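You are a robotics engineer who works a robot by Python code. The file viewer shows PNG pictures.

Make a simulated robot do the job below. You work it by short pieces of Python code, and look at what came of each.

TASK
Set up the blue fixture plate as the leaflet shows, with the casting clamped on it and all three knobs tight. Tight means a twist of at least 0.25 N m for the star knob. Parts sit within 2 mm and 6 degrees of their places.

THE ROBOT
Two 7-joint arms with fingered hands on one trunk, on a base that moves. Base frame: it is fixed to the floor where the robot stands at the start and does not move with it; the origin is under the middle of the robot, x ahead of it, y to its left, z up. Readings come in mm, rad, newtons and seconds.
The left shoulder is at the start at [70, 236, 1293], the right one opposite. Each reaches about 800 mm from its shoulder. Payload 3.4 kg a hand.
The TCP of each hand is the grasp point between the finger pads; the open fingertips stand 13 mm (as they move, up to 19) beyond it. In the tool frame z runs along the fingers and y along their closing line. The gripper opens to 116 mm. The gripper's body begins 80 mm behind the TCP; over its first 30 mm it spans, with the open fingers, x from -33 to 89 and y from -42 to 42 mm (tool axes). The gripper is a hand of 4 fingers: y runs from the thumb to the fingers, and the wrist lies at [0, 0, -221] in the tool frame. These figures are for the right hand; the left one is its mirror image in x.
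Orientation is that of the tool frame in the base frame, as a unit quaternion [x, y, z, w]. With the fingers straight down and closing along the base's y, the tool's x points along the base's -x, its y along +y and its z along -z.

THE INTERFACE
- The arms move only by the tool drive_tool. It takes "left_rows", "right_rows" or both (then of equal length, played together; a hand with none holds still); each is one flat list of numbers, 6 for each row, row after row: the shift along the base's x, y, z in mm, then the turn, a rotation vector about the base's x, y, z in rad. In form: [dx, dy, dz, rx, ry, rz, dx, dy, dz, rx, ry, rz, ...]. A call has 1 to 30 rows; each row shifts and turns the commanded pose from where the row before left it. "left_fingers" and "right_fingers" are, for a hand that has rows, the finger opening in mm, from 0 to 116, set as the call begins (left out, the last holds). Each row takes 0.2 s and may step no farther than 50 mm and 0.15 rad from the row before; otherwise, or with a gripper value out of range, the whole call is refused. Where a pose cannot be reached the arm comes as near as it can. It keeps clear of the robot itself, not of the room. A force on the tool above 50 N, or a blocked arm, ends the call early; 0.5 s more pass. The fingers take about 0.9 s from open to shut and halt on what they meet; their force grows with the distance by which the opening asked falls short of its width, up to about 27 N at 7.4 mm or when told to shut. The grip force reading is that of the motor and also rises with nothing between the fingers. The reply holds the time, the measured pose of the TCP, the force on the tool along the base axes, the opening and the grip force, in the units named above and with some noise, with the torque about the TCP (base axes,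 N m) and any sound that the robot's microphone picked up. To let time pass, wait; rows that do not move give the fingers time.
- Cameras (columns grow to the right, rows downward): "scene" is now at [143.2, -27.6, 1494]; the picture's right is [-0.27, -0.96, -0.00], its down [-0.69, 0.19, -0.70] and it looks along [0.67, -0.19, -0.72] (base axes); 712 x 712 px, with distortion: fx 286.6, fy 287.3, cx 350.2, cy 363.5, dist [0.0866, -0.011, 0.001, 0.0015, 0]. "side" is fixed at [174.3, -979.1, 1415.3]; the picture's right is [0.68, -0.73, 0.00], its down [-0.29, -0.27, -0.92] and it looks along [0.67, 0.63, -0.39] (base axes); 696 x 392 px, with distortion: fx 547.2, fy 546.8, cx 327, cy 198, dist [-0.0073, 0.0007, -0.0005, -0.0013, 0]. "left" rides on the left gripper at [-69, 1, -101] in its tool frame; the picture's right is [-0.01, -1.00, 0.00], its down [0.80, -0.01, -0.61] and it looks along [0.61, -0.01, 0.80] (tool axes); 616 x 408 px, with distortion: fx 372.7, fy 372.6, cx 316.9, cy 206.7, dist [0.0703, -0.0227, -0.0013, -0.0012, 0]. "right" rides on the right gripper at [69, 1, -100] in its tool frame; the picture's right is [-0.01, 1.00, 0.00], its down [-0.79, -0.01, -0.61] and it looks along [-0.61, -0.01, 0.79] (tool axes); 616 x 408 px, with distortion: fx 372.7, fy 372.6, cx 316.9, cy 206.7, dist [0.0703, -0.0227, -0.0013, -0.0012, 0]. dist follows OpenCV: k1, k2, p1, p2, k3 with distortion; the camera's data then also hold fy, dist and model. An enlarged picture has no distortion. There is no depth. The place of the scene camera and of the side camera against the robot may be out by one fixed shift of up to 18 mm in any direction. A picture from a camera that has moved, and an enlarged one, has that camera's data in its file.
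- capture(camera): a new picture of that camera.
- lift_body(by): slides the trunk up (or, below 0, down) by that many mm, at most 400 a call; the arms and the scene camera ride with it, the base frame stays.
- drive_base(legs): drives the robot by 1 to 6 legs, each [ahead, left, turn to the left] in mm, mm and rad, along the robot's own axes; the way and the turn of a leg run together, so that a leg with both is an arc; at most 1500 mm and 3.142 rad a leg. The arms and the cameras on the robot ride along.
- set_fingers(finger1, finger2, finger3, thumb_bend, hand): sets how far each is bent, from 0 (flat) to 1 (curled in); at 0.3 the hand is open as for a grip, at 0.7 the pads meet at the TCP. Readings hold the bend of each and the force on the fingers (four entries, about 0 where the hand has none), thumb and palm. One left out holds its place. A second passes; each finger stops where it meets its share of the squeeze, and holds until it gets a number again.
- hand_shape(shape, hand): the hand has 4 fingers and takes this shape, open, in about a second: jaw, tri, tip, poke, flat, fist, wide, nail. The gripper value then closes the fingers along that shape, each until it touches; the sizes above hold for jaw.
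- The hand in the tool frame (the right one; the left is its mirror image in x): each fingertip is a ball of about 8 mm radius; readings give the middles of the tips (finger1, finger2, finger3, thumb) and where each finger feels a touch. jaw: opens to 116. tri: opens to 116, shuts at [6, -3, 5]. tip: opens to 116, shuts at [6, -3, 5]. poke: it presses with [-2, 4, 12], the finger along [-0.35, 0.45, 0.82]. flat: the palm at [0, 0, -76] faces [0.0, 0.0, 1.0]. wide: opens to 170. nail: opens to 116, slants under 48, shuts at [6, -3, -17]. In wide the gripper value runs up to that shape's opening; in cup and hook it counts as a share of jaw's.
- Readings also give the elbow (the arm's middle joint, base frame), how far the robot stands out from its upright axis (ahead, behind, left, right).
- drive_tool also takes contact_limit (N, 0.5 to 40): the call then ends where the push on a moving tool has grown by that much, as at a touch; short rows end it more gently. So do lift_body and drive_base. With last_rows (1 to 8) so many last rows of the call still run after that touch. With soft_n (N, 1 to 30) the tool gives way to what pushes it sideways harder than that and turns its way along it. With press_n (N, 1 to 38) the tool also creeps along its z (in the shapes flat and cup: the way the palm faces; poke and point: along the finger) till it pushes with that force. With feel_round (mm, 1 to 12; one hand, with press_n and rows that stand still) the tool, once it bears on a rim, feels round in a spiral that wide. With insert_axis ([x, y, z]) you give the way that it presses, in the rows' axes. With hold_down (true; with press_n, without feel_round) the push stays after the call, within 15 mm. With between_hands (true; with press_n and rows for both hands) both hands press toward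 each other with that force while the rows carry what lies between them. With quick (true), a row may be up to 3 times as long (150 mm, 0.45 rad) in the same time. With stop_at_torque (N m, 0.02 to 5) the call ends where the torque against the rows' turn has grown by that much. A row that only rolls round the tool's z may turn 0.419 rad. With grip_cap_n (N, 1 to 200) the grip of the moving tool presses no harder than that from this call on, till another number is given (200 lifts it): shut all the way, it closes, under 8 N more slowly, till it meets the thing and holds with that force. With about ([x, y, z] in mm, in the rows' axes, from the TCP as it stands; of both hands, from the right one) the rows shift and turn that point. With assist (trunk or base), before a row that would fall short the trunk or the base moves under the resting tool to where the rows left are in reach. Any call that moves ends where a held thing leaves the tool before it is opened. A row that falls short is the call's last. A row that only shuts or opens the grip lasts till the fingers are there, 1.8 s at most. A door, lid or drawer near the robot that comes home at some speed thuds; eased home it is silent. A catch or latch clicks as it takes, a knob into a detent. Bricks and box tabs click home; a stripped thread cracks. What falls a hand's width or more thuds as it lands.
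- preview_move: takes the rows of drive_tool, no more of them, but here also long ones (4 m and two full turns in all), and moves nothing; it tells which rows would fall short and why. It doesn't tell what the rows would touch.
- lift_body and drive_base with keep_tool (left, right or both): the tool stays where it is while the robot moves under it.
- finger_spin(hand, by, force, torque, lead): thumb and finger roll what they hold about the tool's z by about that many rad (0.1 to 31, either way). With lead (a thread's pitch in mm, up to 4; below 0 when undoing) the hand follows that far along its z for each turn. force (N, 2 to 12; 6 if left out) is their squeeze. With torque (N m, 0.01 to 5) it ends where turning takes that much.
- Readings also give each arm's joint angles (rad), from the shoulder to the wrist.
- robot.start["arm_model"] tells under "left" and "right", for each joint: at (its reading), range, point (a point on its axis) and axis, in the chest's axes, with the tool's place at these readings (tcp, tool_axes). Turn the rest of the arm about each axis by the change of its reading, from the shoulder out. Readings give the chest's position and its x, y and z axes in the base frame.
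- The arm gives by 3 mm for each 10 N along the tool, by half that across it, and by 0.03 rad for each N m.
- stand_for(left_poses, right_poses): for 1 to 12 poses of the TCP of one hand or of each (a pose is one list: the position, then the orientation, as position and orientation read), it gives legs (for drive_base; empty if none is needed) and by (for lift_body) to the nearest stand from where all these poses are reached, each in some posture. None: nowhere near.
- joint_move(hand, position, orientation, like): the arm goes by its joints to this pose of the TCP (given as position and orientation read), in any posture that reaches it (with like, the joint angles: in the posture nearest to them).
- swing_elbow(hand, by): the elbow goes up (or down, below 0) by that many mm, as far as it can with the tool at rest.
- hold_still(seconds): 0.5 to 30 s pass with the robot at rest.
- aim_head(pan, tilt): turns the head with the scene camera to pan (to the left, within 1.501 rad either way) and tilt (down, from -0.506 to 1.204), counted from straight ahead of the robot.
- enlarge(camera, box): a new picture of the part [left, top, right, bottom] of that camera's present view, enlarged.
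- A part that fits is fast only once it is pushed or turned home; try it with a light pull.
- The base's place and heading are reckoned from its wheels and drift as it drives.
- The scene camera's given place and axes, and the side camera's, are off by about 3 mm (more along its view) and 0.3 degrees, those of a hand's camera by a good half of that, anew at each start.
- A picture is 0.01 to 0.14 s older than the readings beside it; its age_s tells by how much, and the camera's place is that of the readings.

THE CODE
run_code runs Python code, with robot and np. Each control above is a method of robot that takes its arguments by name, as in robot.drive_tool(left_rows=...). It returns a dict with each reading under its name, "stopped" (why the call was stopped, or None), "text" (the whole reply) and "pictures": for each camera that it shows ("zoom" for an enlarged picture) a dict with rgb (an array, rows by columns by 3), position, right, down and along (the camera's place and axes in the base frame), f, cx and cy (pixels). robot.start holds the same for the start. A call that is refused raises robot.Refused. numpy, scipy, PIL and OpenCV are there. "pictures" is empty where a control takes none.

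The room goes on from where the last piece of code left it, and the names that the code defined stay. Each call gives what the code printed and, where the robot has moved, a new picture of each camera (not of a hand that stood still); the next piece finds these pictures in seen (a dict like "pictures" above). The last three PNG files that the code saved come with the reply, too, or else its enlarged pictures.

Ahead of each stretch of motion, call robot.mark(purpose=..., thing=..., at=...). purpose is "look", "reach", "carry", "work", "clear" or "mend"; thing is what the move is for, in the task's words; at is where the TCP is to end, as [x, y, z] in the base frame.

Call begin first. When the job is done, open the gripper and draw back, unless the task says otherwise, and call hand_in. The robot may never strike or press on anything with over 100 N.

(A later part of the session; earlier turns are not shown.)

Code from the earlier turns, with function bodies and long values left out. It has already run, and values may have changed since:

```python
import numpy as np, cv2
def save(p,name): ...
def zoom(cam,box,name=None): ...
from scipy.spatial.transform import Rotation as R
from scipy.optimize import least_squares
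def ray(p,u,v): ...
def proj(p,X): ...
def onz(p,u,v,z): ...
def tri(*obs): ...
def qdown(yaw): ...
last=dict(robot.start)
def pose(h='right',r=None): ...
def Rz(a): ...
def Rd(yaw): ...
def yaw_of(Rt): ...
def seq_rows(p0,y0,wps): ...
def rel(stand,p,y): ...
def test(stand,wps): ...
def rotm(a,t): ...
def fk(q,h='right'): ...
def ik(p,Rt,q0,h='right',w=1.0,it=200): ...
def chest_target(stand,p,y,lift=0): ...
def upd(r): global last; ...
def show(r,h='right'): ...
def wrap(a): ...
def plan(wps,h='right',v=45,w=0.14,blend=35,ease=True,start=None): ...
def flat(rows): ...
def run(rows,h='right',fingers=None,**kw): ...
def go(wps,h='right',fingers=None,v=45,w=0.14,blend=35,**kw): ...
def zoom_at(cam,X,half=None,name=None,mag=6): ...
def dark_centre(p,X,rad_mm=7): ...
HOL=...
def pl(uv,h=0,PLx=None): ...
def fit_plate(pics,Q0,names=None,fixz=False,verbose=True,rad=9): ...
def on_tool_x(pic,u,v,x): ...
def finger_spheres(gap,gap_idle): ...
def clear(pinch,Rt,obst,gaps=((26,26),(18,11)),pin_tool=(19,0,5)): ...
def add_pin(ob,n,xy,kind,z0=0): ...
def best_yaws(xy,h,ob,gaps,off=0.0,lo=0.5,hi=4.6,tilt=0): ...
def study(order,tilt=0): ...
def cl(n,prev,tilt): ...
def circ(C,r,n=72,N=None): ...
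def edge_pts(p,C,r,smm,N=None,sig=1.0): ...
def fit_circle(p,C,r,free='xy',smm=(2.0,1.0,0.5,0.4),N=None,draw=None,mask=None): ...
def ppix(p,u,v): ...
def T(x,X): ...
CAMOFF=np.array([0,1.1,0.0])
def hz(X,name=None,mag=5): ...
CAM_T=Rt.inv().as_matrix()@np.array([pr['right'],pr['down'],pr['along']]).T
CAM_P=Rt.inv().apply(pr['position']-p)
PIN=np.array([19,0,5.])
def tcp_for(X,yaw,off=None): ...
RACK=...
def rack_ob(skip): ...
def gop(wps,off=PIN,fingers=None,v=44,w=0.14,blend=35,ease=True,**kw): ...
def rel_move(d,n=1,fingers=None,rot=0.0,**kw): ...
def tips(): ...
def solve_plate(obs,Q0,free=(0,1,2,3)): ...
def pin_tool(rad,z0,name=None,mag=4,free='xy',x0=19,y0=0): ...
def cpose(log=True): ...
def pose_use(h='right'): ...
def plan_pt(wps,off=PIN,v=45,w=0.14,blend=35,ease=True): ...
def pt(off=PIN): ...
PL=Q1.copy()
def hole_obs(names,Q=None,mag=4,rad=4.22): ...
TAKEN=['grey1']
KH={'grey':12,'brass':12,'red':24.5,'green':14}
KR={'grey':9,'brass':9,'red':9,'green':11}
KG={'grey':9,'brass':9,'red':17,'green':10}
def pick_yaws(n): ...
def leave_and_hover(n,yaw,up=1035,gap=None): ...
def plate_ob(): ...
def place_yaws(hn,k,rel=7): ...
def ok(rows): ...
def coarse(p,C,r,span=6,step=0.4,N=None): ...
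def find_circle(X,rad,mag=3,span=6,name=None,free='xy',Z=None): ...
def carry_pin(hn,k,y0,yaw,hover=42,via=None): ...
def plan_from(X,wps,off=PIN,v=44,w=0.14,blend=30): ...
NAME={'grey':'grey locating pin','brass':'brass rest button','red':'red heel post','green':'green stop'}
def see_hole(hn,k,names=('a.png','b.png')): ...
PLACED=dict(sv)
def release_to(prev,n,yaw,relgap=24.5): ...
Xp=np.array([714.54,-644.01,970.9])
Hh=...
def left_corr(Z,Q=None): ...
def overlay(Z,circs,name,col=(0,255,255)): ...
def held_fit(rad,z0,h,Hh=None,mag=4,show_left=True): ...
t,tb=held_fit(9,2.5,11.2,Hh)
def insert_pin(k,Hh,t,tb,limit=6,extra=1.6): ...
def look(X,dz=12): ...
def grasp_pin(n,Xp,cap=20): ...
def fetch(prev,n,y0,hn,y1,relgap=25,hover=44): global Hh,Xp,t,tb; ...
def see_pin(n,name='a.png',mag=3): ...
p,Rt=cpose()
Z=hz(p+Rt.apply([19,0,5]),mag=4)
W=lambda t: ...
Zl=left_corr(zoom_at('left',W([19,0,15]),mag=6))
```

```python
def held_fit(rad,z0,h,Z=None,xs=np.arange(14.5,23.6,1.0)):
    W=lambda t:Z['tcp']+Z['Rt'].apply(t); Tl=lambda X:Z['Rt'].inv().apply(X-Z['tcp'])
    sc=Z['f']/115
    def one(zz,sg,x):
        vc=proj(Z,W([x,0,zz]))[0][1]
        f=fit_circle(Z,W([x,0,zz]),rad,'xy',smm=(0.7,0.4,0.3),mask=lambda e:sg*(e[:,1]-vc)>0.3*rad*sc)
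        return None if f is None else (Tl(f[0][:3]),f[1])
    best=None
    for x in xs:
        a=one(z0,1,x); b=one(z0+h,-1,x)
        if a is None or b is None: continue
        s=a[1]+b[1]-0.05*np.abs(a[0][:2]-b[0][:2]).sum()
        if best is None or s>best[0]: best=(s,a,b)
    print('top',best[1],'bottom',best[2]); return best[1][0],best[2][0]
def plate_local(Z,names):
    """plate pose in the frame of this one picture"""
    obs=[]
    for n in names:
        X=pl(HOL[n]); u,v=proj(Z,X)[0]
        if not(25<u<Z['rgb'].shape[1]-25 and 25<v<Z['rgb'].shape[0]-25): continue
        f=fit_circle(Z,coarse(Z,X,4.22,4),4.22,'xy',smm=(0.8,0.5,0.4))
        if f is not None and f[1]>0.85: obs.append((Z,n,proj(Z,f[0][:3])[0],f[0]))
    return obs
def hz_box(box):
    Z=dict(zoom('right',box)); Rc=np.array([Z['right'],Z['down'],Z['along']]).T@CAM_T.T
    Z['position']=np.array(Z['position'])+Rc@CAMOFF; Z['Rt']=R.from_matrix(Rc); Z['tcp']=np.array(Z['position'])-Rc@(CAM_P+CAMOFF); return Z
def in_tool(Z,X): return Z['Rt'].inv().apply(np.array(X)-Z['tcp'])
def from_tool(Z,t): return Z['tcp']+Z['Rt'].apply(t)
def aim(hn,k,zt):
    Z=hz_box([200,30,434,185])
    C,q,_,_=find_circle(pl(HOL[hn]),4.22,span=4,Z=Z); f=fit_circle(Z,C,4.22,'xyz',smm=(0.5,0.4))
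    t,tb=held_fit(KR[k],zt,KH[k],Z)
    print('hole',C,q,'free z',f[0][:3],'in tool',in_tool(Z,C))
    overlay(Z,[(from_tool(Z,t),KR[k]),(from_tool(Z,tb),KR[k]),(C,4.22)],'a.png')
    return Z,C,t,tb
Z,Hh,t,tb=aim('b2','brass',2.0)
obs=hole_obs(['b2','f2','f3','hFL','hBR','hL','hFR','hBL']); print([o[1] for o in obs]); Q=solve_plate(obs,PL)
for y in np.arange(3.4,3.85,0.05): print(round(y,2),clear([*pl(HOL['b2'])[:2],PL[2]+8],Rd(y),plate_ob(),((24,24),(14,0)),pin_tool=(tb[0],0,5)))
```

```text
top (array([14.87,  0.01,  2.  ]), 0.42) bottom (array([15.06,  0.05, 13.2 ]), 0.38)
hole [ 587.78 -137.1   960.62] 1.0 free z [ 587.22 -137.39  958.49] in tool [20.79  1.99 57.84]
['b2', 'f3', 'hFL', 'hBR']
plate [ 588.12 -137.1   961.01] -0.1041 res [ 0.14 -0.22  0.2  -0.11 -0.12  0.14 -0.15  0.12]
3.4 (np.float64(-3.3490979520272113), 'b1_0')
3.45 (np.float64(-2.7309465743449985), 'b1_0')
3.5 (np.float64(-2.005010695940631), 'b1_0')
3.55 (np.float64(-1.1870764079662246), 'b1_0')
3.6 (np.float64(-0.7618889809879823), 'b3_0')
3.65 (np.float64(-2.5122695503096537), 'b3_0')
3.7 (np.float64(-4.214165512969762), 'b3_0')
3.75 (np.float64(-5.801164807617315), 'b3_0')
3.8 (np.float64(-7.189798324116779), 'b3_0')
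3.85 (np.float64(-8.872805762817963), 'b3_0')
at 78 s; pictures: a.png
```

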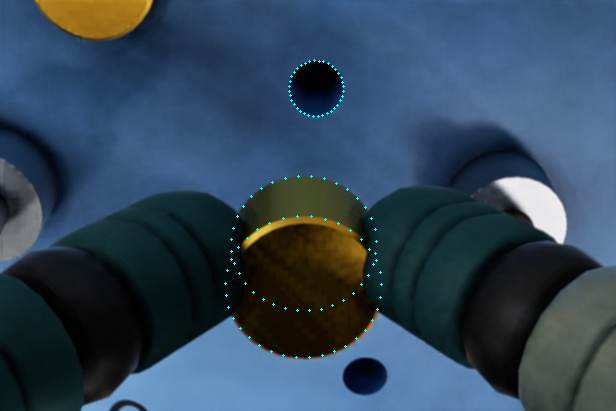

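```python
for g in ((14,0),(21,21),(22,22)): print(g,[ (round(y,2),round(float(clear([*pl(HOL['b2'])[:2],PL[2]+8],Rd(y),plate_ob(),(g,),pin_tool=(15,0,5))[0]),1)) for y in (3.55,3.58,3.6,3.63)])
def insert2(k,Z,Hh,t,tb,limit=6,extra=1.6,rot=0.0):
    ax=(tb-t)/(tb[2]-t[2]); ax[:2]=np.clip(ax[:2],-0.06,0.06)*0.7
    tip=tb+ax*10
    d=Hh+[0,0,3.5]-from_tool(Z,tip); n=int(np.ceil(abs(d[2])/5))
    lat=np.r_[d[:2],0]
    rows=[np.r_[lat/2*(i<2)+[0,0,d[2]/n],0,0,0] for i in range(n)]
    r=run(rows,contact_limit=4)
    if r['stopped']: print('STOPPED on the way'); return False
    return tip
def local_err(hn,tip,names):
    obs=hole_obs(names)
    if not obs: print('no holes seen'); return None
    Q=solve_plate(obs,PL,free=(0,1,2) if len(obs)>1 else (0,1))
    e=np.mean([pl(HOL[hn],0,Q)-from_tool(o[0],tip) for o in obs],0); print([o[1] for o in obs],'image err',e,'| cpose err',pl(HOL[hn])-pt(tip)); return e
tip=insert2('brass',Z,Hh,t,tb)
e=local_err('b2',tip,[n for n in HOL if n not in PLACED and n!='b2']); look(Hh)
```

```text
(14, 0) [(3.55, 1.4), (3.58, 1.8), (3.6, 2.0), (3.63, 1.9)]
(21, 21) [(3.55, -0.4), (3.58, 0.0), (3.6, -0.1), (3.63, -1.2)]
(22, 22) [(3.55, -0.7), (3.58, -0.2), (3.6, -0.3), (3.63, -1.4)]
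t 79.6 p [ 577.3 -143.5  988.4] yaw -2.684 tilt [-3. -3.] F [0.8, -1.2, -0.8] T [0.0, 0.03, 0.02] gap 14.1 gf 19.6 stop None
    {'right_touch': [[17.9, 9.0, 3.9], None, None, [17.6, -9.2, 4.2]], "right joints allow a turn about the tool's z of": [3.665, -2.618]}
plate [ 587.2  -136.63  960.31] -0.1063 res [ 0.24 -0.11 -0.09  0.02 -0.05  0.06]
['f2', 'hFL', 'hBR'] image err [-3.08  0.17 -3.71] | cpose err [-2.18  1.51 -3.41]
at 80 s; pictures: scene, right, side, b.png, c.png
```

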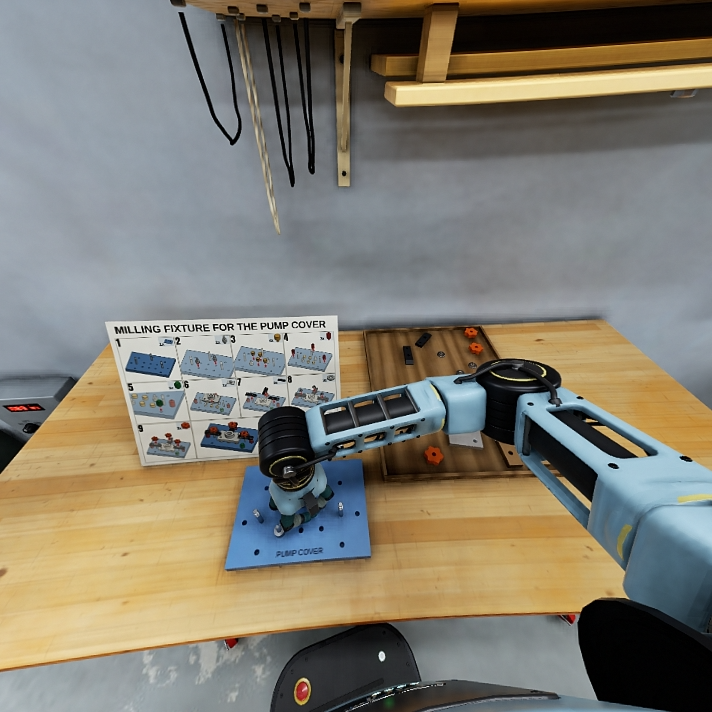

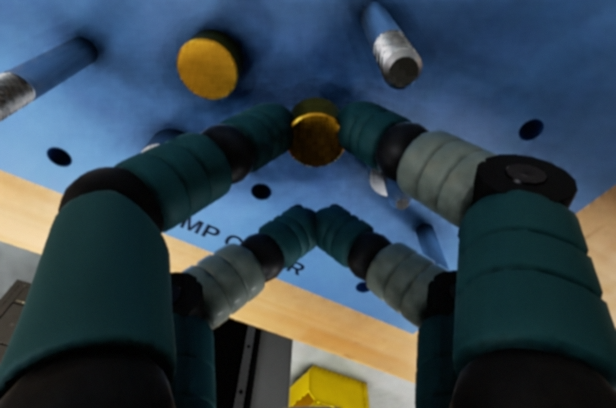

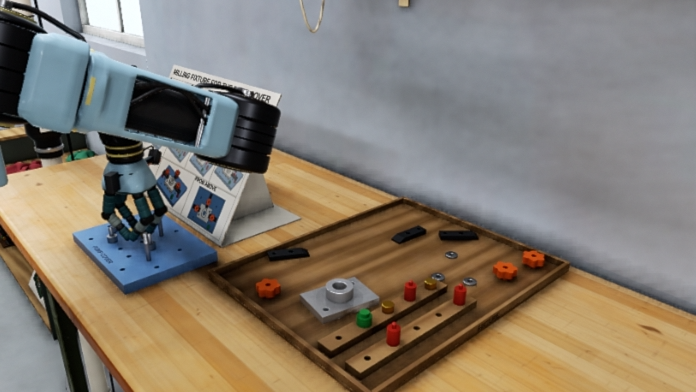

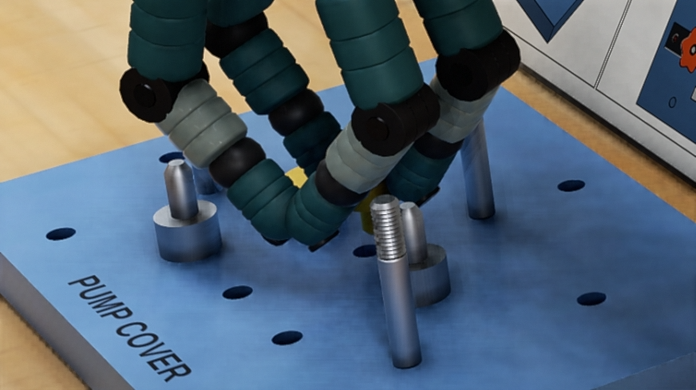

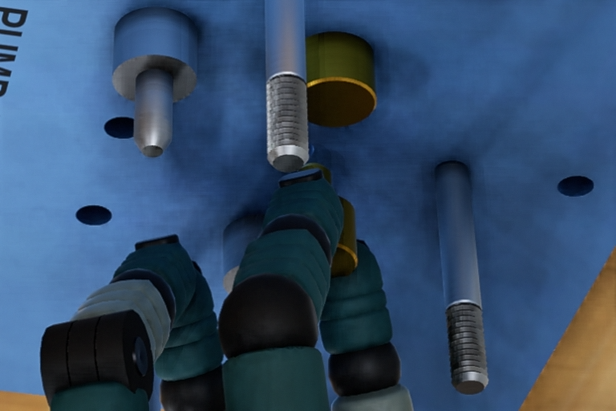

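```python
CMD=np.zeros(3); LOG=[]
_run=run
def run(rows,h='right',fingers=None,**kw):
    global CMD
    rows=np.array(rows,float).reshape(-1,6); r=_run(rows,h,fingers,**kw)
    if h=='right':
        CMD=CMD+rows[:,:3].sum(0); p,_=pose(); c,_=cpose(False)
        LOG.append((CMD.copy(),p,c,r['stopped'])); print('     read-cmd',p-CMD,'cam-cmd',c-CMD)
    return r
CMD=cpose()[0].copy(); print(pose()[0]-CMD)
r=rel_move([e[0],e[1],-1.0],2,contact_limit=4)
names=[n for n in HOL if n not in PLACED and n!='b2']
e=local_err('b2',tip,names)
```

```text
[ 0.67 -0.07  1.17]
t 80.4 p [ 573.7 -142.2  986.4] yaw -2.684 tilt [-1. -2.] F [0.1, 0.5, -0.6] T [0.02, 0.04, 0.0] gap 14.1 gf 20.0 stop None
    {'right_touch': [[17.9, 9.4, 4.1], None, None, [16.9, -9.0, 4.3]], "right joints allow a turn about the tool's z of": [3.665, -2.618]}
     read-cmd [0.15 1.05 0.17] cam-cmd [ 1.49 -0.09 -1.3 ]
plate [ 588.71 -136.74  959.33] -0.1063 res [ 0.23 -0.11 -0.1  -0.08 -0.04  0.25]
['f2', 'hFL', 'hBR'] image err [ 0.04 -0.05 -2.4 ] | cpose err [-0.56  1.38 -1.11]
at 80 s; pictures: scene, right, side, 390_zoom.png, 393_zoom.png, 396_zoom.png
```

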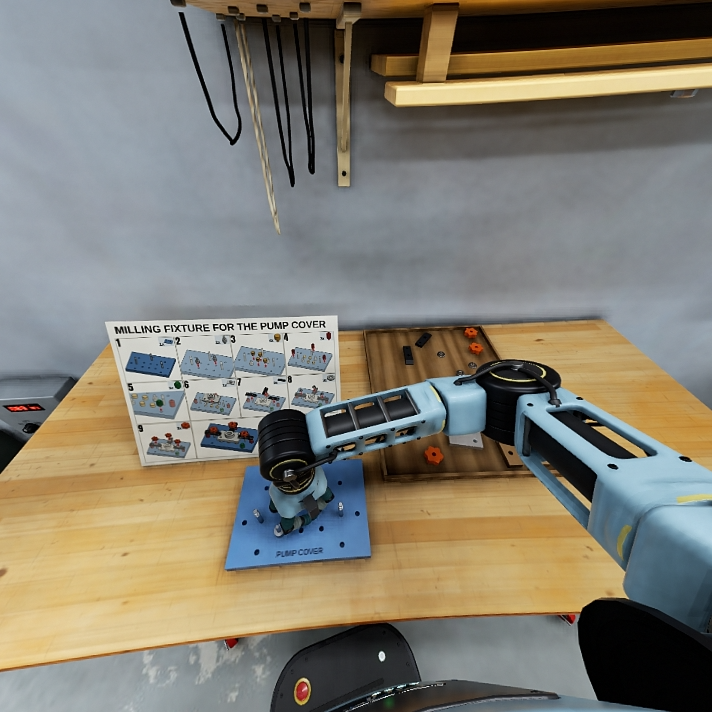

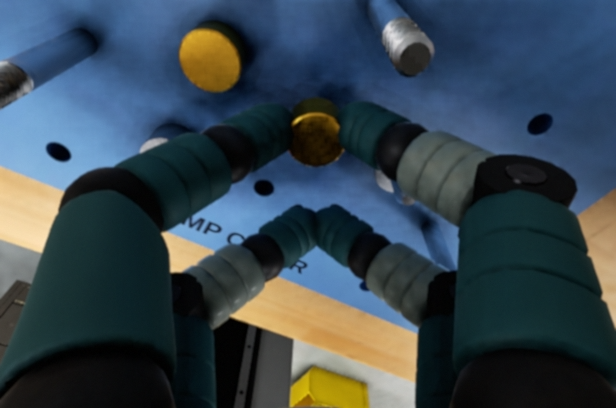

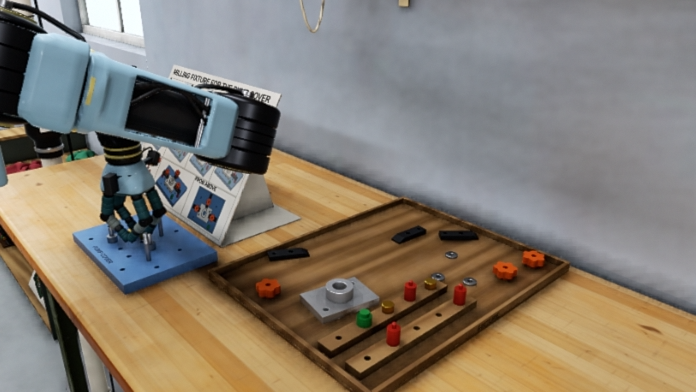

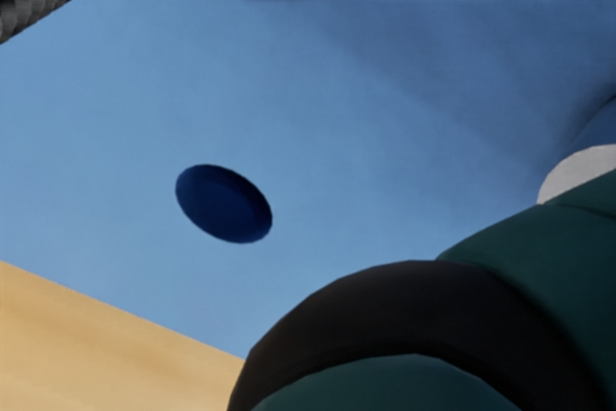

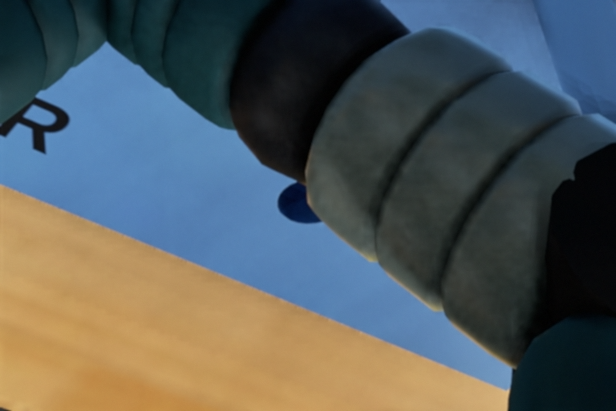

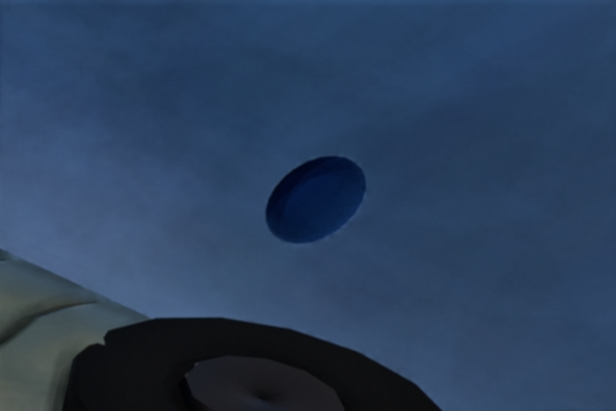

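```python
def press_home(k,e,extra=1.3,limit=6):
    robot.mark(purpose='work',thing='press the %s home'%NAME[k],at=[float(v) for v in cpose()[0]+[0,0,e[2]-10]])
    dz=e[2]-10-extra
    rows=[[e[0],e[1],-1.0,0,0,0]]+[[0,0,(dz+1)/5,0,0,0]]*5
    r=run(rows,contact_limit=limit); tips(); return r
press_home('brass',e); look(Hh)
e2=local_err('b2',tb,names)
```

```text
t 82.0 p [ 573.7 -142.7  973.6] yaw -2.684 tilt [-3. -3.] F [-0.8, -1.1, -0.3] T [0.0, 0.01, 0.05] gap 14.3 gf 20.3 stop None
    {'right_touch': [[18.0, 8.6, 4.8], None, None, [17.0, -8.7, 3.4]], "right joints allow a turn about the tool's z of": [3.84, -2.618]}
     read-cmd [0.11 0.61 1.07] cam-cmd [0.55 0.65 2.12]
tips [[18.6, 12.5, 3.8], [-19.1, 5.3, 0.5], [-19.2, -4.6, 1.7], [18.8, -14.0, 3.7]] ff [18.6, 0.0, 0.1, 0.0, 17.9, 0.0] bend [0.67, 0.72, 0.72, 0.65]
plate [ 587.66 -136.34  961.63] -0.1063 res [ 0.18 -0.04 -0.2  -0.02  0.17 -0.17 -0.08  0.33]
['f2', 'hFL', 'hFR', 'hBR'] image err [ 0.03 -0.3   0.21] | cpose err [ 0.47  0.73 -0.81]
at 82 s; pictures: scene, right, side, b.png, c.png
```

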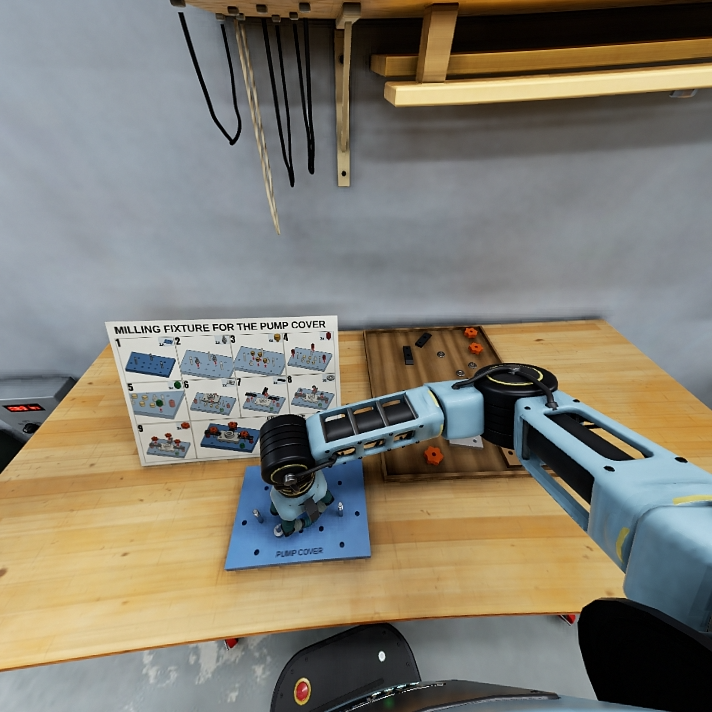

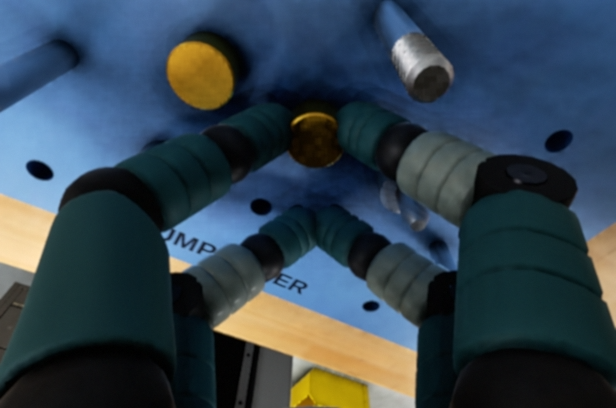

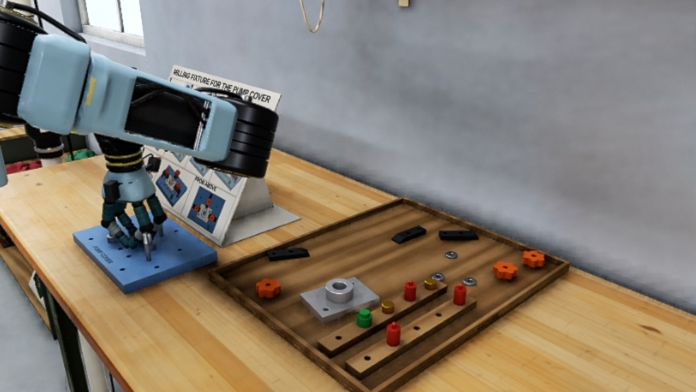

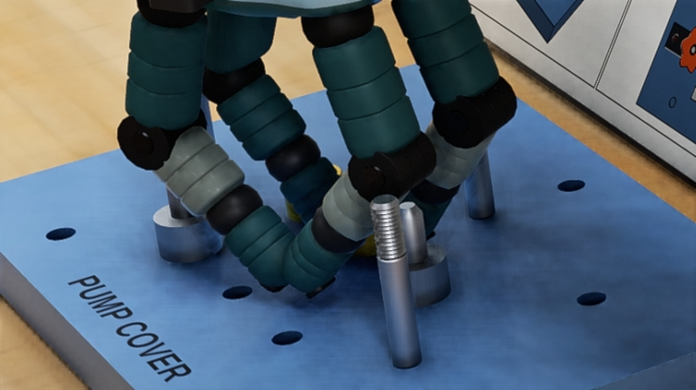

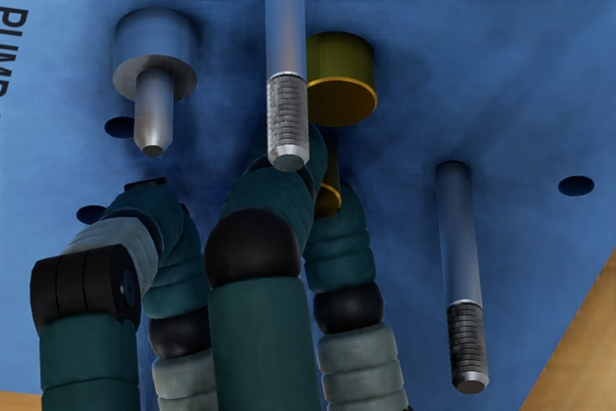

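```python
PLACED['b2']='brass'
PL=np.array([588.0,-136.2,960.4,-0.1063])
BIAS=np.array([0.5,0.4,0.5]); RCMD=Rd(3.6)
def run(rows,h='right',fingers=None,**kw):
    global CMD,RCMD,BIAS
    rows=np.array(rows,float).reshape(-1,6); r=_run(rows,h,fingers,**kw)
    if h=='right':
        p,Rp=pose(); c,Rc=cpose(False)
        if r['stopped'] or 'press_n' in kw or 'soft_n' in kw:
            CMD=(p+c)/2; BIAS=np.zeros(3); RCMD=Rd(yaw_of(Rp)) if abs(Rp.apply([0,0,1])[2])>0.9995 else Rp
        else:
            CMD=CMD+rows[:,:3].sum(0)
            for r_ in rows: RCMD=R.from_rotvec(r_[3:])*RCMD
            if np.abs(rows).max()>0:
                d=(p+c)/2-CMD; print('     dev',d-BIAS,'rot',((Rp*RCMD.inv()).as_rotvec()*1000).round(),'bias',BIAS); BIAS=BIAS+0.4*(d-BIAS)
        LOG.append((CMD.copy(),p,c,r['stopped']))
    return r
def est(): return CMD+BIAS,RCMD
def pt(off=PIN):
    p,Rt=est(); return p+Rt.apply(off)
def plan_from(X,wps,off=PIN,v=44,w=0.14,blend=30,ease=True):
    p,Rt=est()
    rows=plan(wps,'right',v,w,blend,ease,start=(np.array(X,float),Rt)); out=rows.copy()
    for i,r_ in enumerate(rows):
        Rn=R.from_rotvec(r_[3:])*Rt; out[i,:3]=r_[:3]-Rn.apply(off)+Rt.apply(off); Rt=Rn
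    return out
def plan_pt(wps,off=PIN,v=44,w=0.14,blend=35,ease=True): return plan_from(pt(off),wps,off,v,w,blend,ease)
def reframe(Z):
    """put a hand picture at the estimated pose instead of the noisy one"""
    Z=dict(Z); p,Rt=est(); M=Rt.as_matrix()@CAM_T
    Z['position']=p+Rt.apply(CAM_P+CAMOFF); Z['right'],Z['down'],Z['along']=M.T; Z['Rt']=Rt; Z['tcp']=p; return Z
def hz(X,name=None,mag=5):
    full=reframe(dict(robot.start['pictures']['right'])); u,v=proj(full,X)[0]; hw,hh=616/mag/2,408/mag/2
    u=np.clip(u,hw,616-hw); v=np.clip(v,hh,408-hh)
    return reframe(zoom('right',[round(u-hw),round(v-hh),round(u+hw),round(v+hh)],name))
def hz_box(box): return reframe(zoom('right',box))
def grasp_pin(n,Xp,cap=20):
    k=n.rstrip('1234'); tgt=np.array(Xp)-[0,0,KH[k]-KG[k]]
    r=gop([(tgt+[0,0,14],None),(tgt,None)],v=12,blend=5)
    X=np.r_[pt()[:2],Xp[2]]; C,q,Z,im=find_circle(X,KR[k],3,span=4,name='c.png'); f=fit_circle(Z,C,KR[k],'xyz',smm=(0.5,0.4))
    e=C-[0,0,KH[k]-KG[k]]-pt(); print('pinch err',e,q,'free z',f[0][:3]-C)
    if q<0.6 or np.abs(e).max()>4.5: print('unsure'); return None
    if np.abs(e).max()>0.8: rel_move(e,1)
    ZT=est()[0][2]-Xp[2]
    r=rel_move([0,0,0],1,fingers=2*KR[k]-10,grip_cap_n=cap); tips()
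    good=last['right_finger forces'][0]>3 and last['right_finger forces'][4]>3
    if good: TAKEN.append(n)
    return ZT if good else None
def fetch(prev,n,y0,hn,y1,relgap=25,hover=44):
    global Hh,t,tb,Xp,Z,zt
    k=n.rstrip('1234')
    if release_to(prev,n,y0,relgap) is None: return
    Xp,q=see_pin(n,'c.png')
    if q<0.7: print('poor fit'); return
    zoom_at('left',pl((-20,0),10),name='b.png',mag=3.5)
    zt=grasp_pin(n,Xp)
    if zt is None: print('no grip'); return
    if carry_pin(hn,k,y0,y1,hover=hover) is None: return
    Z,Hh,t,tb=aim(hn,k,zt)
print(pick_yaws('brass1'),place_yaws('f3','brass'))
fetch('second brass rest button','brass1',1.9,'f3',2.6,relgap=21.5)
```

```text
([(1.02, 4.6), (1.9, 6.1), (4.18, 4.6), (4.78, 0.6)], 6.1) ([(2.12, 7.9), (2.72, 16.1), (4.0, 2.3)], 16.1)
t 83.8 p [ 572.  -141.2 1024.5] yaw -2.684 tilt [-1. -2.] F [-0.7, 0.6, 0.0] T [-0.01, -0.03, -0.03] gap 21.6 gf 0.3 stop None
    {"right joints allow a turn about the tool's z of": [3.491, -2.618]}
     dev [-1.38  1.41  0.61] rot [-2.  1. -0.] bias [0.5 0.4 0.5]
t 88.3 p [ 712.3 -571.9  999.7] yaw 1.902 tilt [-7.  0.] F [0.3, 0.0, 0.1] T [0.01, 0.0, -0.01] gap 27.1 gf 0.1 stop None
    {"right joints allow a turn about the tool's z of": [2.793, -2.967]}
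     dev [-1.12 -0.39 -0.03] rot [0. 7. 2.] bias [-0.05  0.96  0.74]
[0.997, 1.356, -1.264, 1.665, -1.71, 1.333, 0.082]
brass1 guess [ 719.96 -590.15  970.9 ] fit [ 719.94 -590.29  970.9 ] 0.93 free z (array([ 719.85, -589.96,  969.91,    9.  ]), 0.97)
t 89.4 p [ 714.  -570.4  971.9] yaw 1.899 tilt [-7.  0.] F [0.8, -0.8, 2.7] T [-0.03, -0.05, -0.01] gap 27.5 gf 0.1 stop None
    {'right_touch': [[20.0, 22.8, 14.3], None, None, [21.7, -23.1, 13.7]], "right joints allow a turn about the tool's z of": [2.793, -2.967]}
     dev [ 0.46  0.91 -1.15] rot [ 0.  7. -1.] bias [-0.5   0.81  0.73]
pinch err [-1.45 -0.94  0.46] 0.79 free z [-0.01  0.07 -0.13]
t 89.9 p [ 715.6 -572.3  973.2] yaw 1.902 tilt [-6. -1.] F [-1.0, 0.5, 1.2] T [-0.02, -0.04, 0.03] gap 27.7 gf 0.0 stop None
    {'right_touch': [[20.8, 22.3, 13.6], None, None, [17.2, -23.0, 14.6]], "right joints allow a turn about the tool's z of": [2.793, -2.967]}
     dev [ 2.12  0.59 -0.38] rot [-1.  6.  2.] bias [-0.31  1.17  0.27]
t 90.8 p [ 713.1 -572.9  973.1] yaw 1.899 tilt [-8. -1.] F [-0.3, 0.1, 0.2] T [-0.03, -0.03, 0.02] gap 13.2 gf 19.1 stop None
    {'left_mean force': [0.04, -0.01, 0.14], 'right_mean force': [0.18, -0.08, 2.0], 'right_touch': [[19.6, 9.8, 4.4], None, None, [20.0, -10.8, 5.5]], "right joints allow a turn about the tool's z of": [2.793, -2.967]}
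tips [[18.7, 15.6, 5.9], [-18.7, 10.4, 3.2], [-18.9, -12.2, 4.3], [18.4, -14.9, 5.2]] ff [3.8, 0.0, 0.0, 0.0, 3.8, 0.0] bend [0.65, 0.68, 0.67, 0.65]
t 95.5 p [ 527.6 -157.4 1017.6] yaw 2.599 tilt [-2.  1.] F [0.0, 0.0, -0.8] T [0.02, 0.05, 0.01] gap 12.8 gf 7.9 stop None
    {'right_touch': [[20.1, 8.8, 3.6], None, None, [19.2, -8.1, 4.2]], "right joints allow a turn about the tool's z of": [2.443, -3.84]}
     dev [-0.44 -0.01 -0.07] rot [ 1.  2. -1.] bias [0.53 1.41 0.12]
tips [[19.3, 14.0, 3.9], [-18.8, 5.8, 2.2], [-19.1, -6.8, 1.5], [18.2, -14.5, 4.1]] ff [7.0, 0.0, 0.0, 0.0, 7.2, 0.0] bend [0.66, 0.72, 0.71, 0.65]
[1.122, 0.375, -1.539, 2.114, -1.998, 1.667, 0.789]
top (array([20.09, -0.23,  2.15]), 0.39) bottom (array([19.88, -0.3 , 13.35]), 0.38)
hole [ 543.51 -167.9   960.4 ] 1.0 free z [ 542.69 -167.39  957.31] in tool [18.46  0.49 57.47]
at 96 s; pictures: scene, right, side, b.png, c.png, a.png
```

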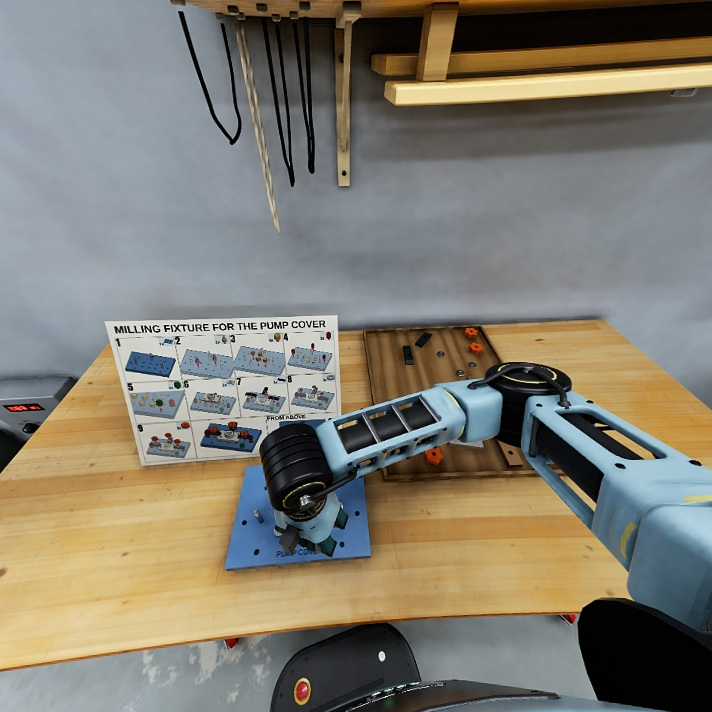

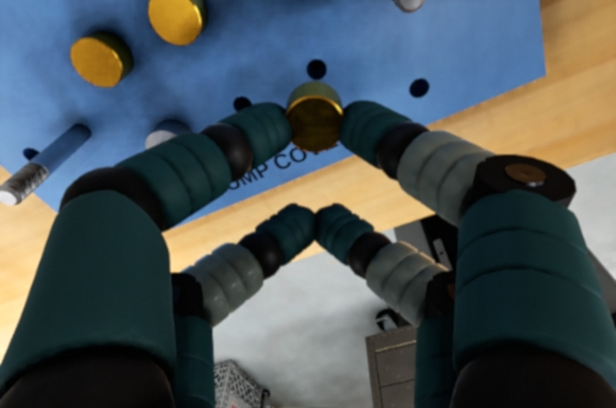

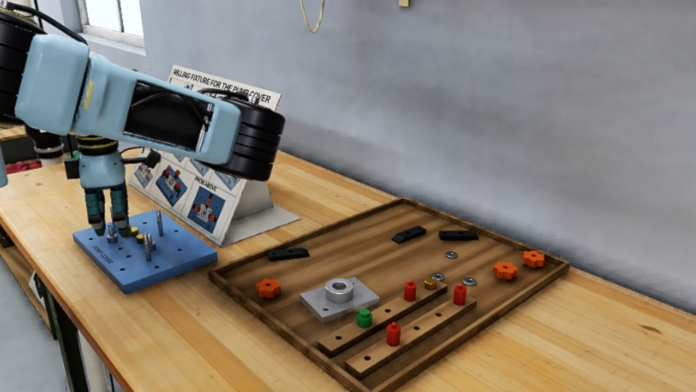

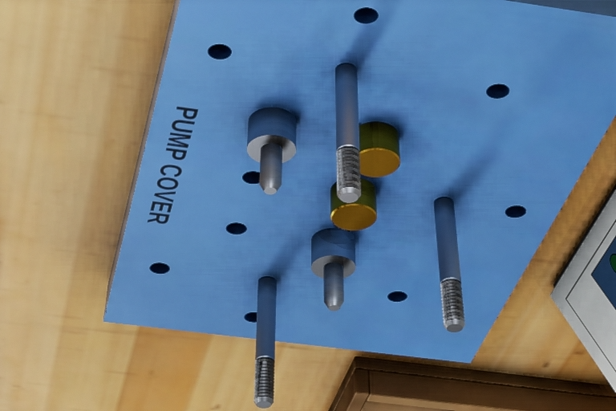

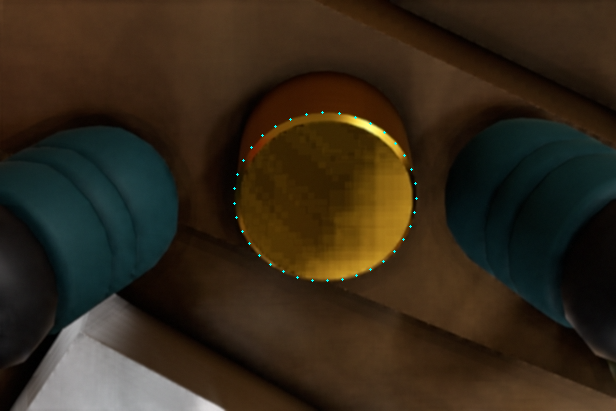

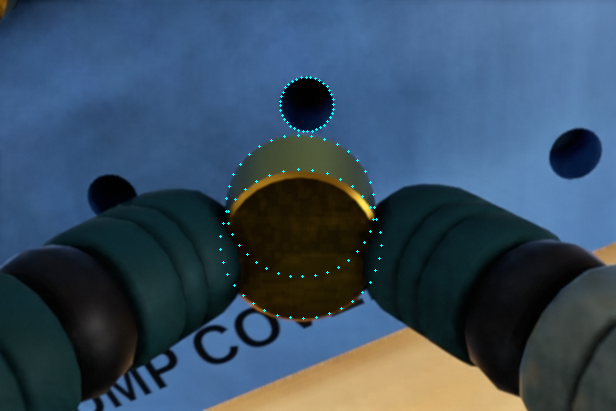

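```python
KG['brass']=9.0
def hole_obs(names,Q=None,mag=4,rad=4.22):
    Q=PL if Q is None else Q; obs=[]
    full=reframe(dict(robot.start['pictures']['right']))
    for n in names:
        X=pl(HOL[n],0,Q); u,v=proj(full,X)[0]
        if not(14<u<602 and 14<v<394) or np.dot(X-full['position'],full['along'])<0: continue
        Z=hz(X,mag=mag); f=fit_circle(Z,coarse(Z,X,rad,4),rad,'xy',smm=(0.8,0.5,0.4))
        if f is None or f[1]<0.85: continue
        obs.append((Z,n,proj(Z,f[0][:3])[0],f[0]))
    return obs
def local_err(hn,tip,names=None):
    names=names or [n for n in HOL if n not in PLACED and n!=hn]
    obs=hole_obs(names)
    if not obs: print('no holes seen'); return None
    Q=solve_plate(obs,PL,free=(0,1,2) if len(obs)>1 else (0,1))
    e=pl(HOL[hn],0,Q)-pt(tip); print([o[1] for o in obs],'image err',e); return e
def place(hn,k,extra=1.5):
    global tip
    tip=insert2(k,Z,Hh,t,tb)
    if tip is False: return False
    e=local_err(hn,tip)
    if e is None or np.abs(e[:2]).max()>4 or abs(e[2]+3.5)>2.5: print('unsure'); look(Hh); return False
    if np.abs(e[:2]).max()>1.2:
        rel_move([e[0],e[1],-0.5],2,contact_limit=4); e=local_err(hn,tip)
    r=press_home(k,e,extra); e2=local_err(hn,tb); look(Hh)
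    if e2 is not None and e2[2]>-0.8: PLACED[hn]=k; return True
    print('NOT SEATED?'); return False
print(place('f3','brass'))
```

```text
t 97.6 p [ 525.2 -158.9  987.7] yaw 2.599 tilt [-2.  1.] F [-0.6, 0.8, -0.5] T [-0.03, -0.02, 0.01] gap 13.6 gf 8.8 stop None
    {'right_touch': [[19.8, 8.2, 4.5], None, None, [20.3, -8.9, 4.3]], "right joints allow a turn about the tool's z of": [2.618, -3.84]}
     dev [-0.45 -1.03  0.13] rot [ 1.  2. -1.] bias [0.36 1.4  0.09]
plate [ 587.2  -136.21  960.4 ] -0.1063 res [-0.  0.]
['hFR'] image err [ 0.27  0.55 -3.55]
t 99.2 p [ 525.6 -158.9  973.7] yaw 2.599 tilt [-2.  1.] F [-0.8, 1.7, 1.5] T [0.02, -0.01, 0.01] gap 13.7 gf 9.3 stop None
    {'right_touch': [[20.0, 8.6, 4.0], None, None, [20.1, -9.2, 3.9]], "right joints allow a turn about the tool's z of": [2.618, -3.84]}
     dev [-0.48 -1.21  1.14] rot [ 1.  2. -1.] bias [0.18 0.99 0.14]
tips [[19.3, 14.0, 3.9], [-18.6, 4.7, 1.4], [-19.1, -6.8, 1.5], [19.1, -14.7, 4.0]] ff [7.6, 0.0, 0.0, 0.0, 8.9, 0.0] bend [0.66, 0.72, 0.71, 0.64]
no holes seen
NOT SEATED?
False
at 99 s; pictures: scene, right, side, b.png, c.png
```

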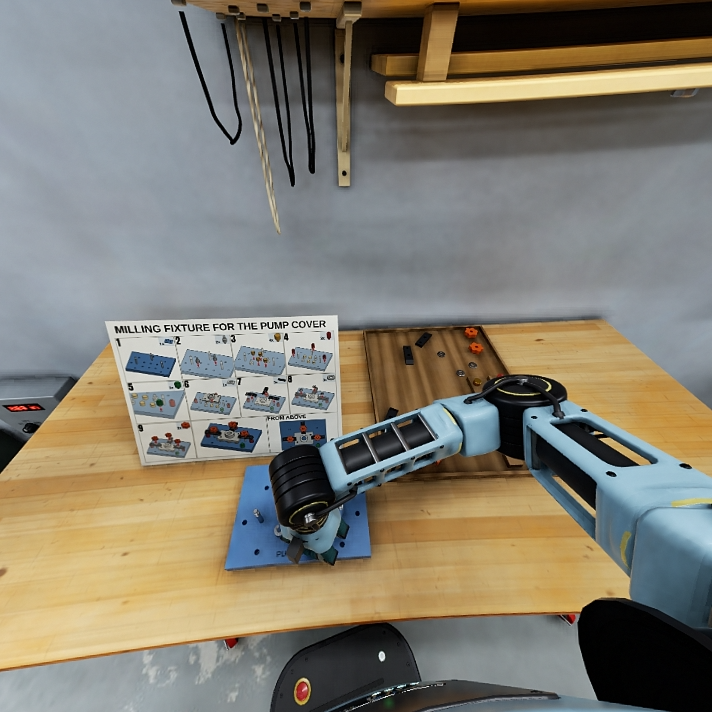

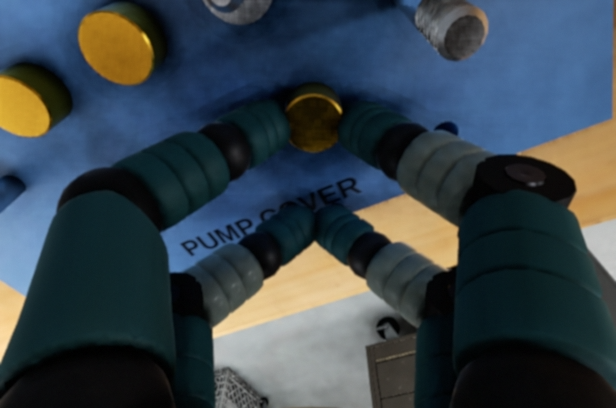

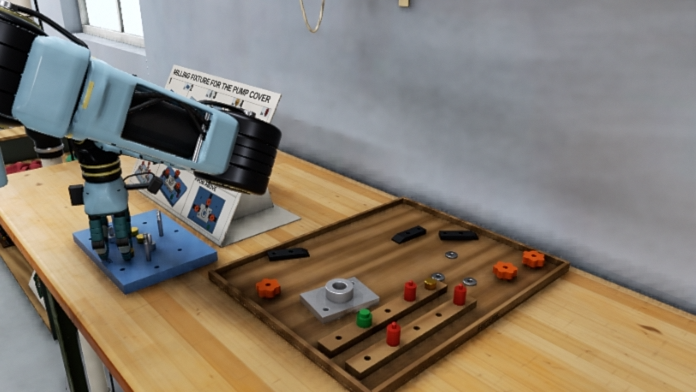

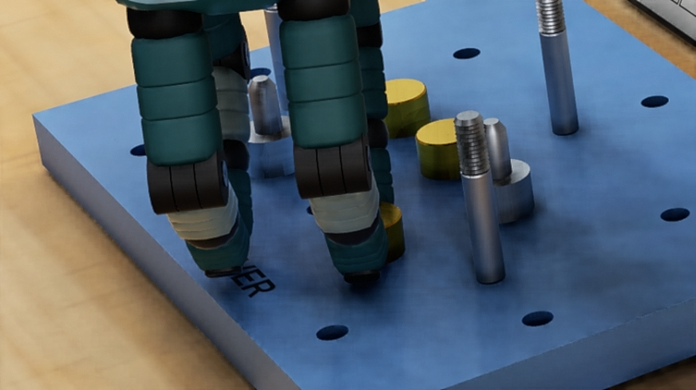

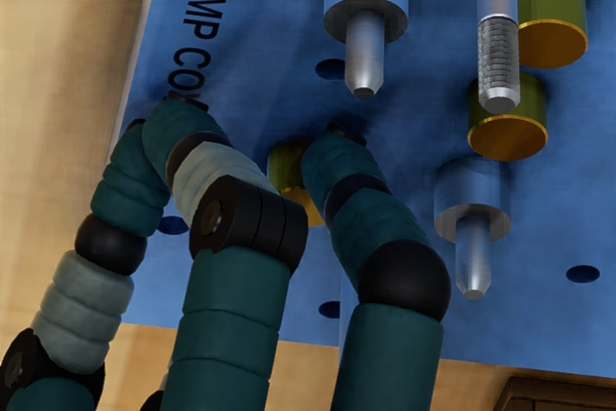

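```python
PLACED['f3']='brass'
def land_obs(skip,mag=4):
    obs=[]; full=reframe(dict(robot.start['pictures']['right']))
    for n in HOL:
        if n==skip: continue
        k=PLACED.get(n); h=KH[k] if k else 0; rad=KR[k] if k else 4.22
        X=pl(HOL[n],h); u,v=proj(full,X)[0]
        if not(14<u<602 and 14<v<394) or np.dot(X-full['position'],full['along'])<0: continue
        Zz=hz(X,mag=mag if not k else 3); f=fit_circle(Zz,coarse(Zz,X,rad,3),rad,'xy',smm=(0.6,0.4,0.3))
        if f is None or f[1]<0.8: continue
        obs.append((Zz,n,proj(Zz,f[0][:3])[0],h))
    return obs
def plate_here(skip=None):
    obs=land_obs(skip)
    if not obs: print('no landmarks seen'); return None
    Q=PL.copy(); free=[0,1,2] if len(obs)>1 else [0,1]
    def res(v):
        x=Q.copy(); x[free]=v
        return np.r_[np.concatenate([(proj(o[0],pl(HOL[o[1]],o[3],x))[0]-o[2])*np.linalg.norm(pl(HOL[o[1]],o[3],x)-o[0]['position'])/o[0]['f'] for o in obs]),(x[2]-PL[2])*0.15]
    s=least_squares(res,Q[free],loss='soft_l1',f_scale=0.2); Q[free]=s.x
    print([o[1] for o in obs],'plate shift',Q[:3]-PL[:3],'res',np.abs(s.fun).max().round(2)); return Q
def local_err(hn,tip):
    Q=plate_here(hn)
    if Q is None: return None
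    e=pl(HOL[hn],0,Q)-pt(tip); print('image err',e); return e
local_err('f3',tb)
print(pick_yaws('brass2'),place_yaws('f2','brass',6))
fetch('third brass rest button','brass2',1.9,'f2',2.48,relgap=25)
```

```text
['b2'] plate shift [-0.82 -0.33  0.  ] res 0.0
image err [0.08 0.28 1.04]
([(-0.3, 6.4), (0.58, 19.1), (1.9, 4.2)], 19.1) ([(2.48, 3.2), (3.6, 2.9)], 3.2)
t 100.6 p [ 525.4 -159.2  973.6] yaw 2.599 tilt [-2.  1.] F [0.0, 0.2, 0.6] T [-0.01, -0.01, 0.01] gap 24.7 gf 0.0 stop None
    {'left_mean force': [0.1, 0.01, -0.13], 'right_mean force': [-0.12, 0.62, 0.9], 'right_touch': [None, None, None, [14.1, -21.9, 13.6]], "right joints allow a turn about the tool's z of": [2.618, -3.84]}
t 105.5 p [ 808.7 -584.6  996.8] yaw 1.905 tilt [-1. -2.] F [1.1, 0.2, -0.5] T [0.0, 0.0, 0.03] gap 24.8 gf 0.0 stop None
    {"right joints allow a turn about the tool's z of": [3.142, -2.793]}
     dev [-0.14 -1.95 -2.39] rot [-2.  1.  5.] bias [-0.01  0.51  0.6 ]
[1.14, 1.005, -1.274, 1.103, -1.742, 1.405, -0.152]
brass2 guess [ 814.71 -601.21  970.9 ] fit [ 813.96 -600.02  970.9 ] 0.93 free z (array([ 813.96, -600.02,  970.91,    9.  ]), 0.93)
t 106.7 p [ 808.5 -580.3  972.7] yaw 1.905 tilt [-2.  1.] F [-0.4, -0.1, -0.8] T [-0.02, -0.01, -0.02] gap 24.8 gf 0.0 stop None
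    {"right joints allow a turn about the tool's z of": [3.142, -2.793]}
     dev [ 0.11  1.66 -1.16] rot [1. 2. 5.] bias [-0.07 -0.27 -0.36]
pinch err [ 0.88 -2.15  0.46] 0.83 free z [-0.06  0.25 -0.63]
t 107.3 p [ 808.8 -583.4  975.1] yaw 1.906 tilt [1. 2.] F [-0.1, -1.1, 0.0] T [-0.02, 0.03, -0.01] gap 24.8 gf 0.0 stop None
    {"right joints allow a turn about the tool's z of": [3.142, -2.793]}
     dev [-0.55 -0.4   0.99] rot [ 2. -1.  6.] bias [-0.03  0.39 -0.82]
t 108.4 p [ 808.9 -583.7  974.9] yaw 1.906 tilt [1. 2.] F [-1.0, -0.2, 0.1] T [-0.02, 0.02, -0.01] gap 14.2 gf 19.5 stop None
    {'left_mean force': [-0.04, -0.13, 0.18], 'right_mean force': [0.34, 0.04, 0.2], 'right_touch': [[17.5, 10.4, 3.5], None, None, [18.5, -8.1, 3.5]], "right joints allow a turn about the tool's z of": [3.142, -2.793]}
tips [[19.7, 15.1, 3.5], [-19.5, 5.6, 0.6], [-19.1, -5.3, 1.0], [19.3, -12.5, 3.0]] ff [17.8, 0.0, 0.0, 0.0, 18.3, 0.1] bend [0.66, 0.72, 0.72, 0.65]
t 112.6 p [ 532.7 -118.1 1019.1] yaw 2.482 tilt [-6. -4.] F [0.2, 0.4, -0.3] T [-0.01, -0.02, 0.0] gap 13.6 gf 20.1 stop None
    {'right_touch': [[18.4, 10.4, 4.1], None, None, [18.9, -8.4, 3.8]], "right joints allow a turn about the tool's z of": [2.269, -4.014]}
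     dev [-0.77  2.48  0.18] rot [-4.  6.  2.] bias [-0.25  0.23 -0.42]
tips [[19.7, 15.1, 3.5], [-19.5, 5.6, 0.6], [-19.1, -5.3, 1.0], [18.4, -13.7, 3.9]] ff [18.3, 0.1, 0.0, 0.0, 18.2, 0.1] bend [0.66, 0.72, 0.72, 0.65]
[1.145, 0.227, -1.55, 1.96, -1.981, 1.656, 0.906]
top (array([17.95,  0.96,  3.2 ]), 0.31) bottom (array([18.04,  0.78, 14.4 ]), 0.42)
hole [ 547.38 -133.43  960.4 ] 1.0 free z [ 546.4 -132.7  956.3] in tool [20.1   2.27 58.07]
at 113 s; pictures: scene, right, side, b.png, c.png, a.png
```

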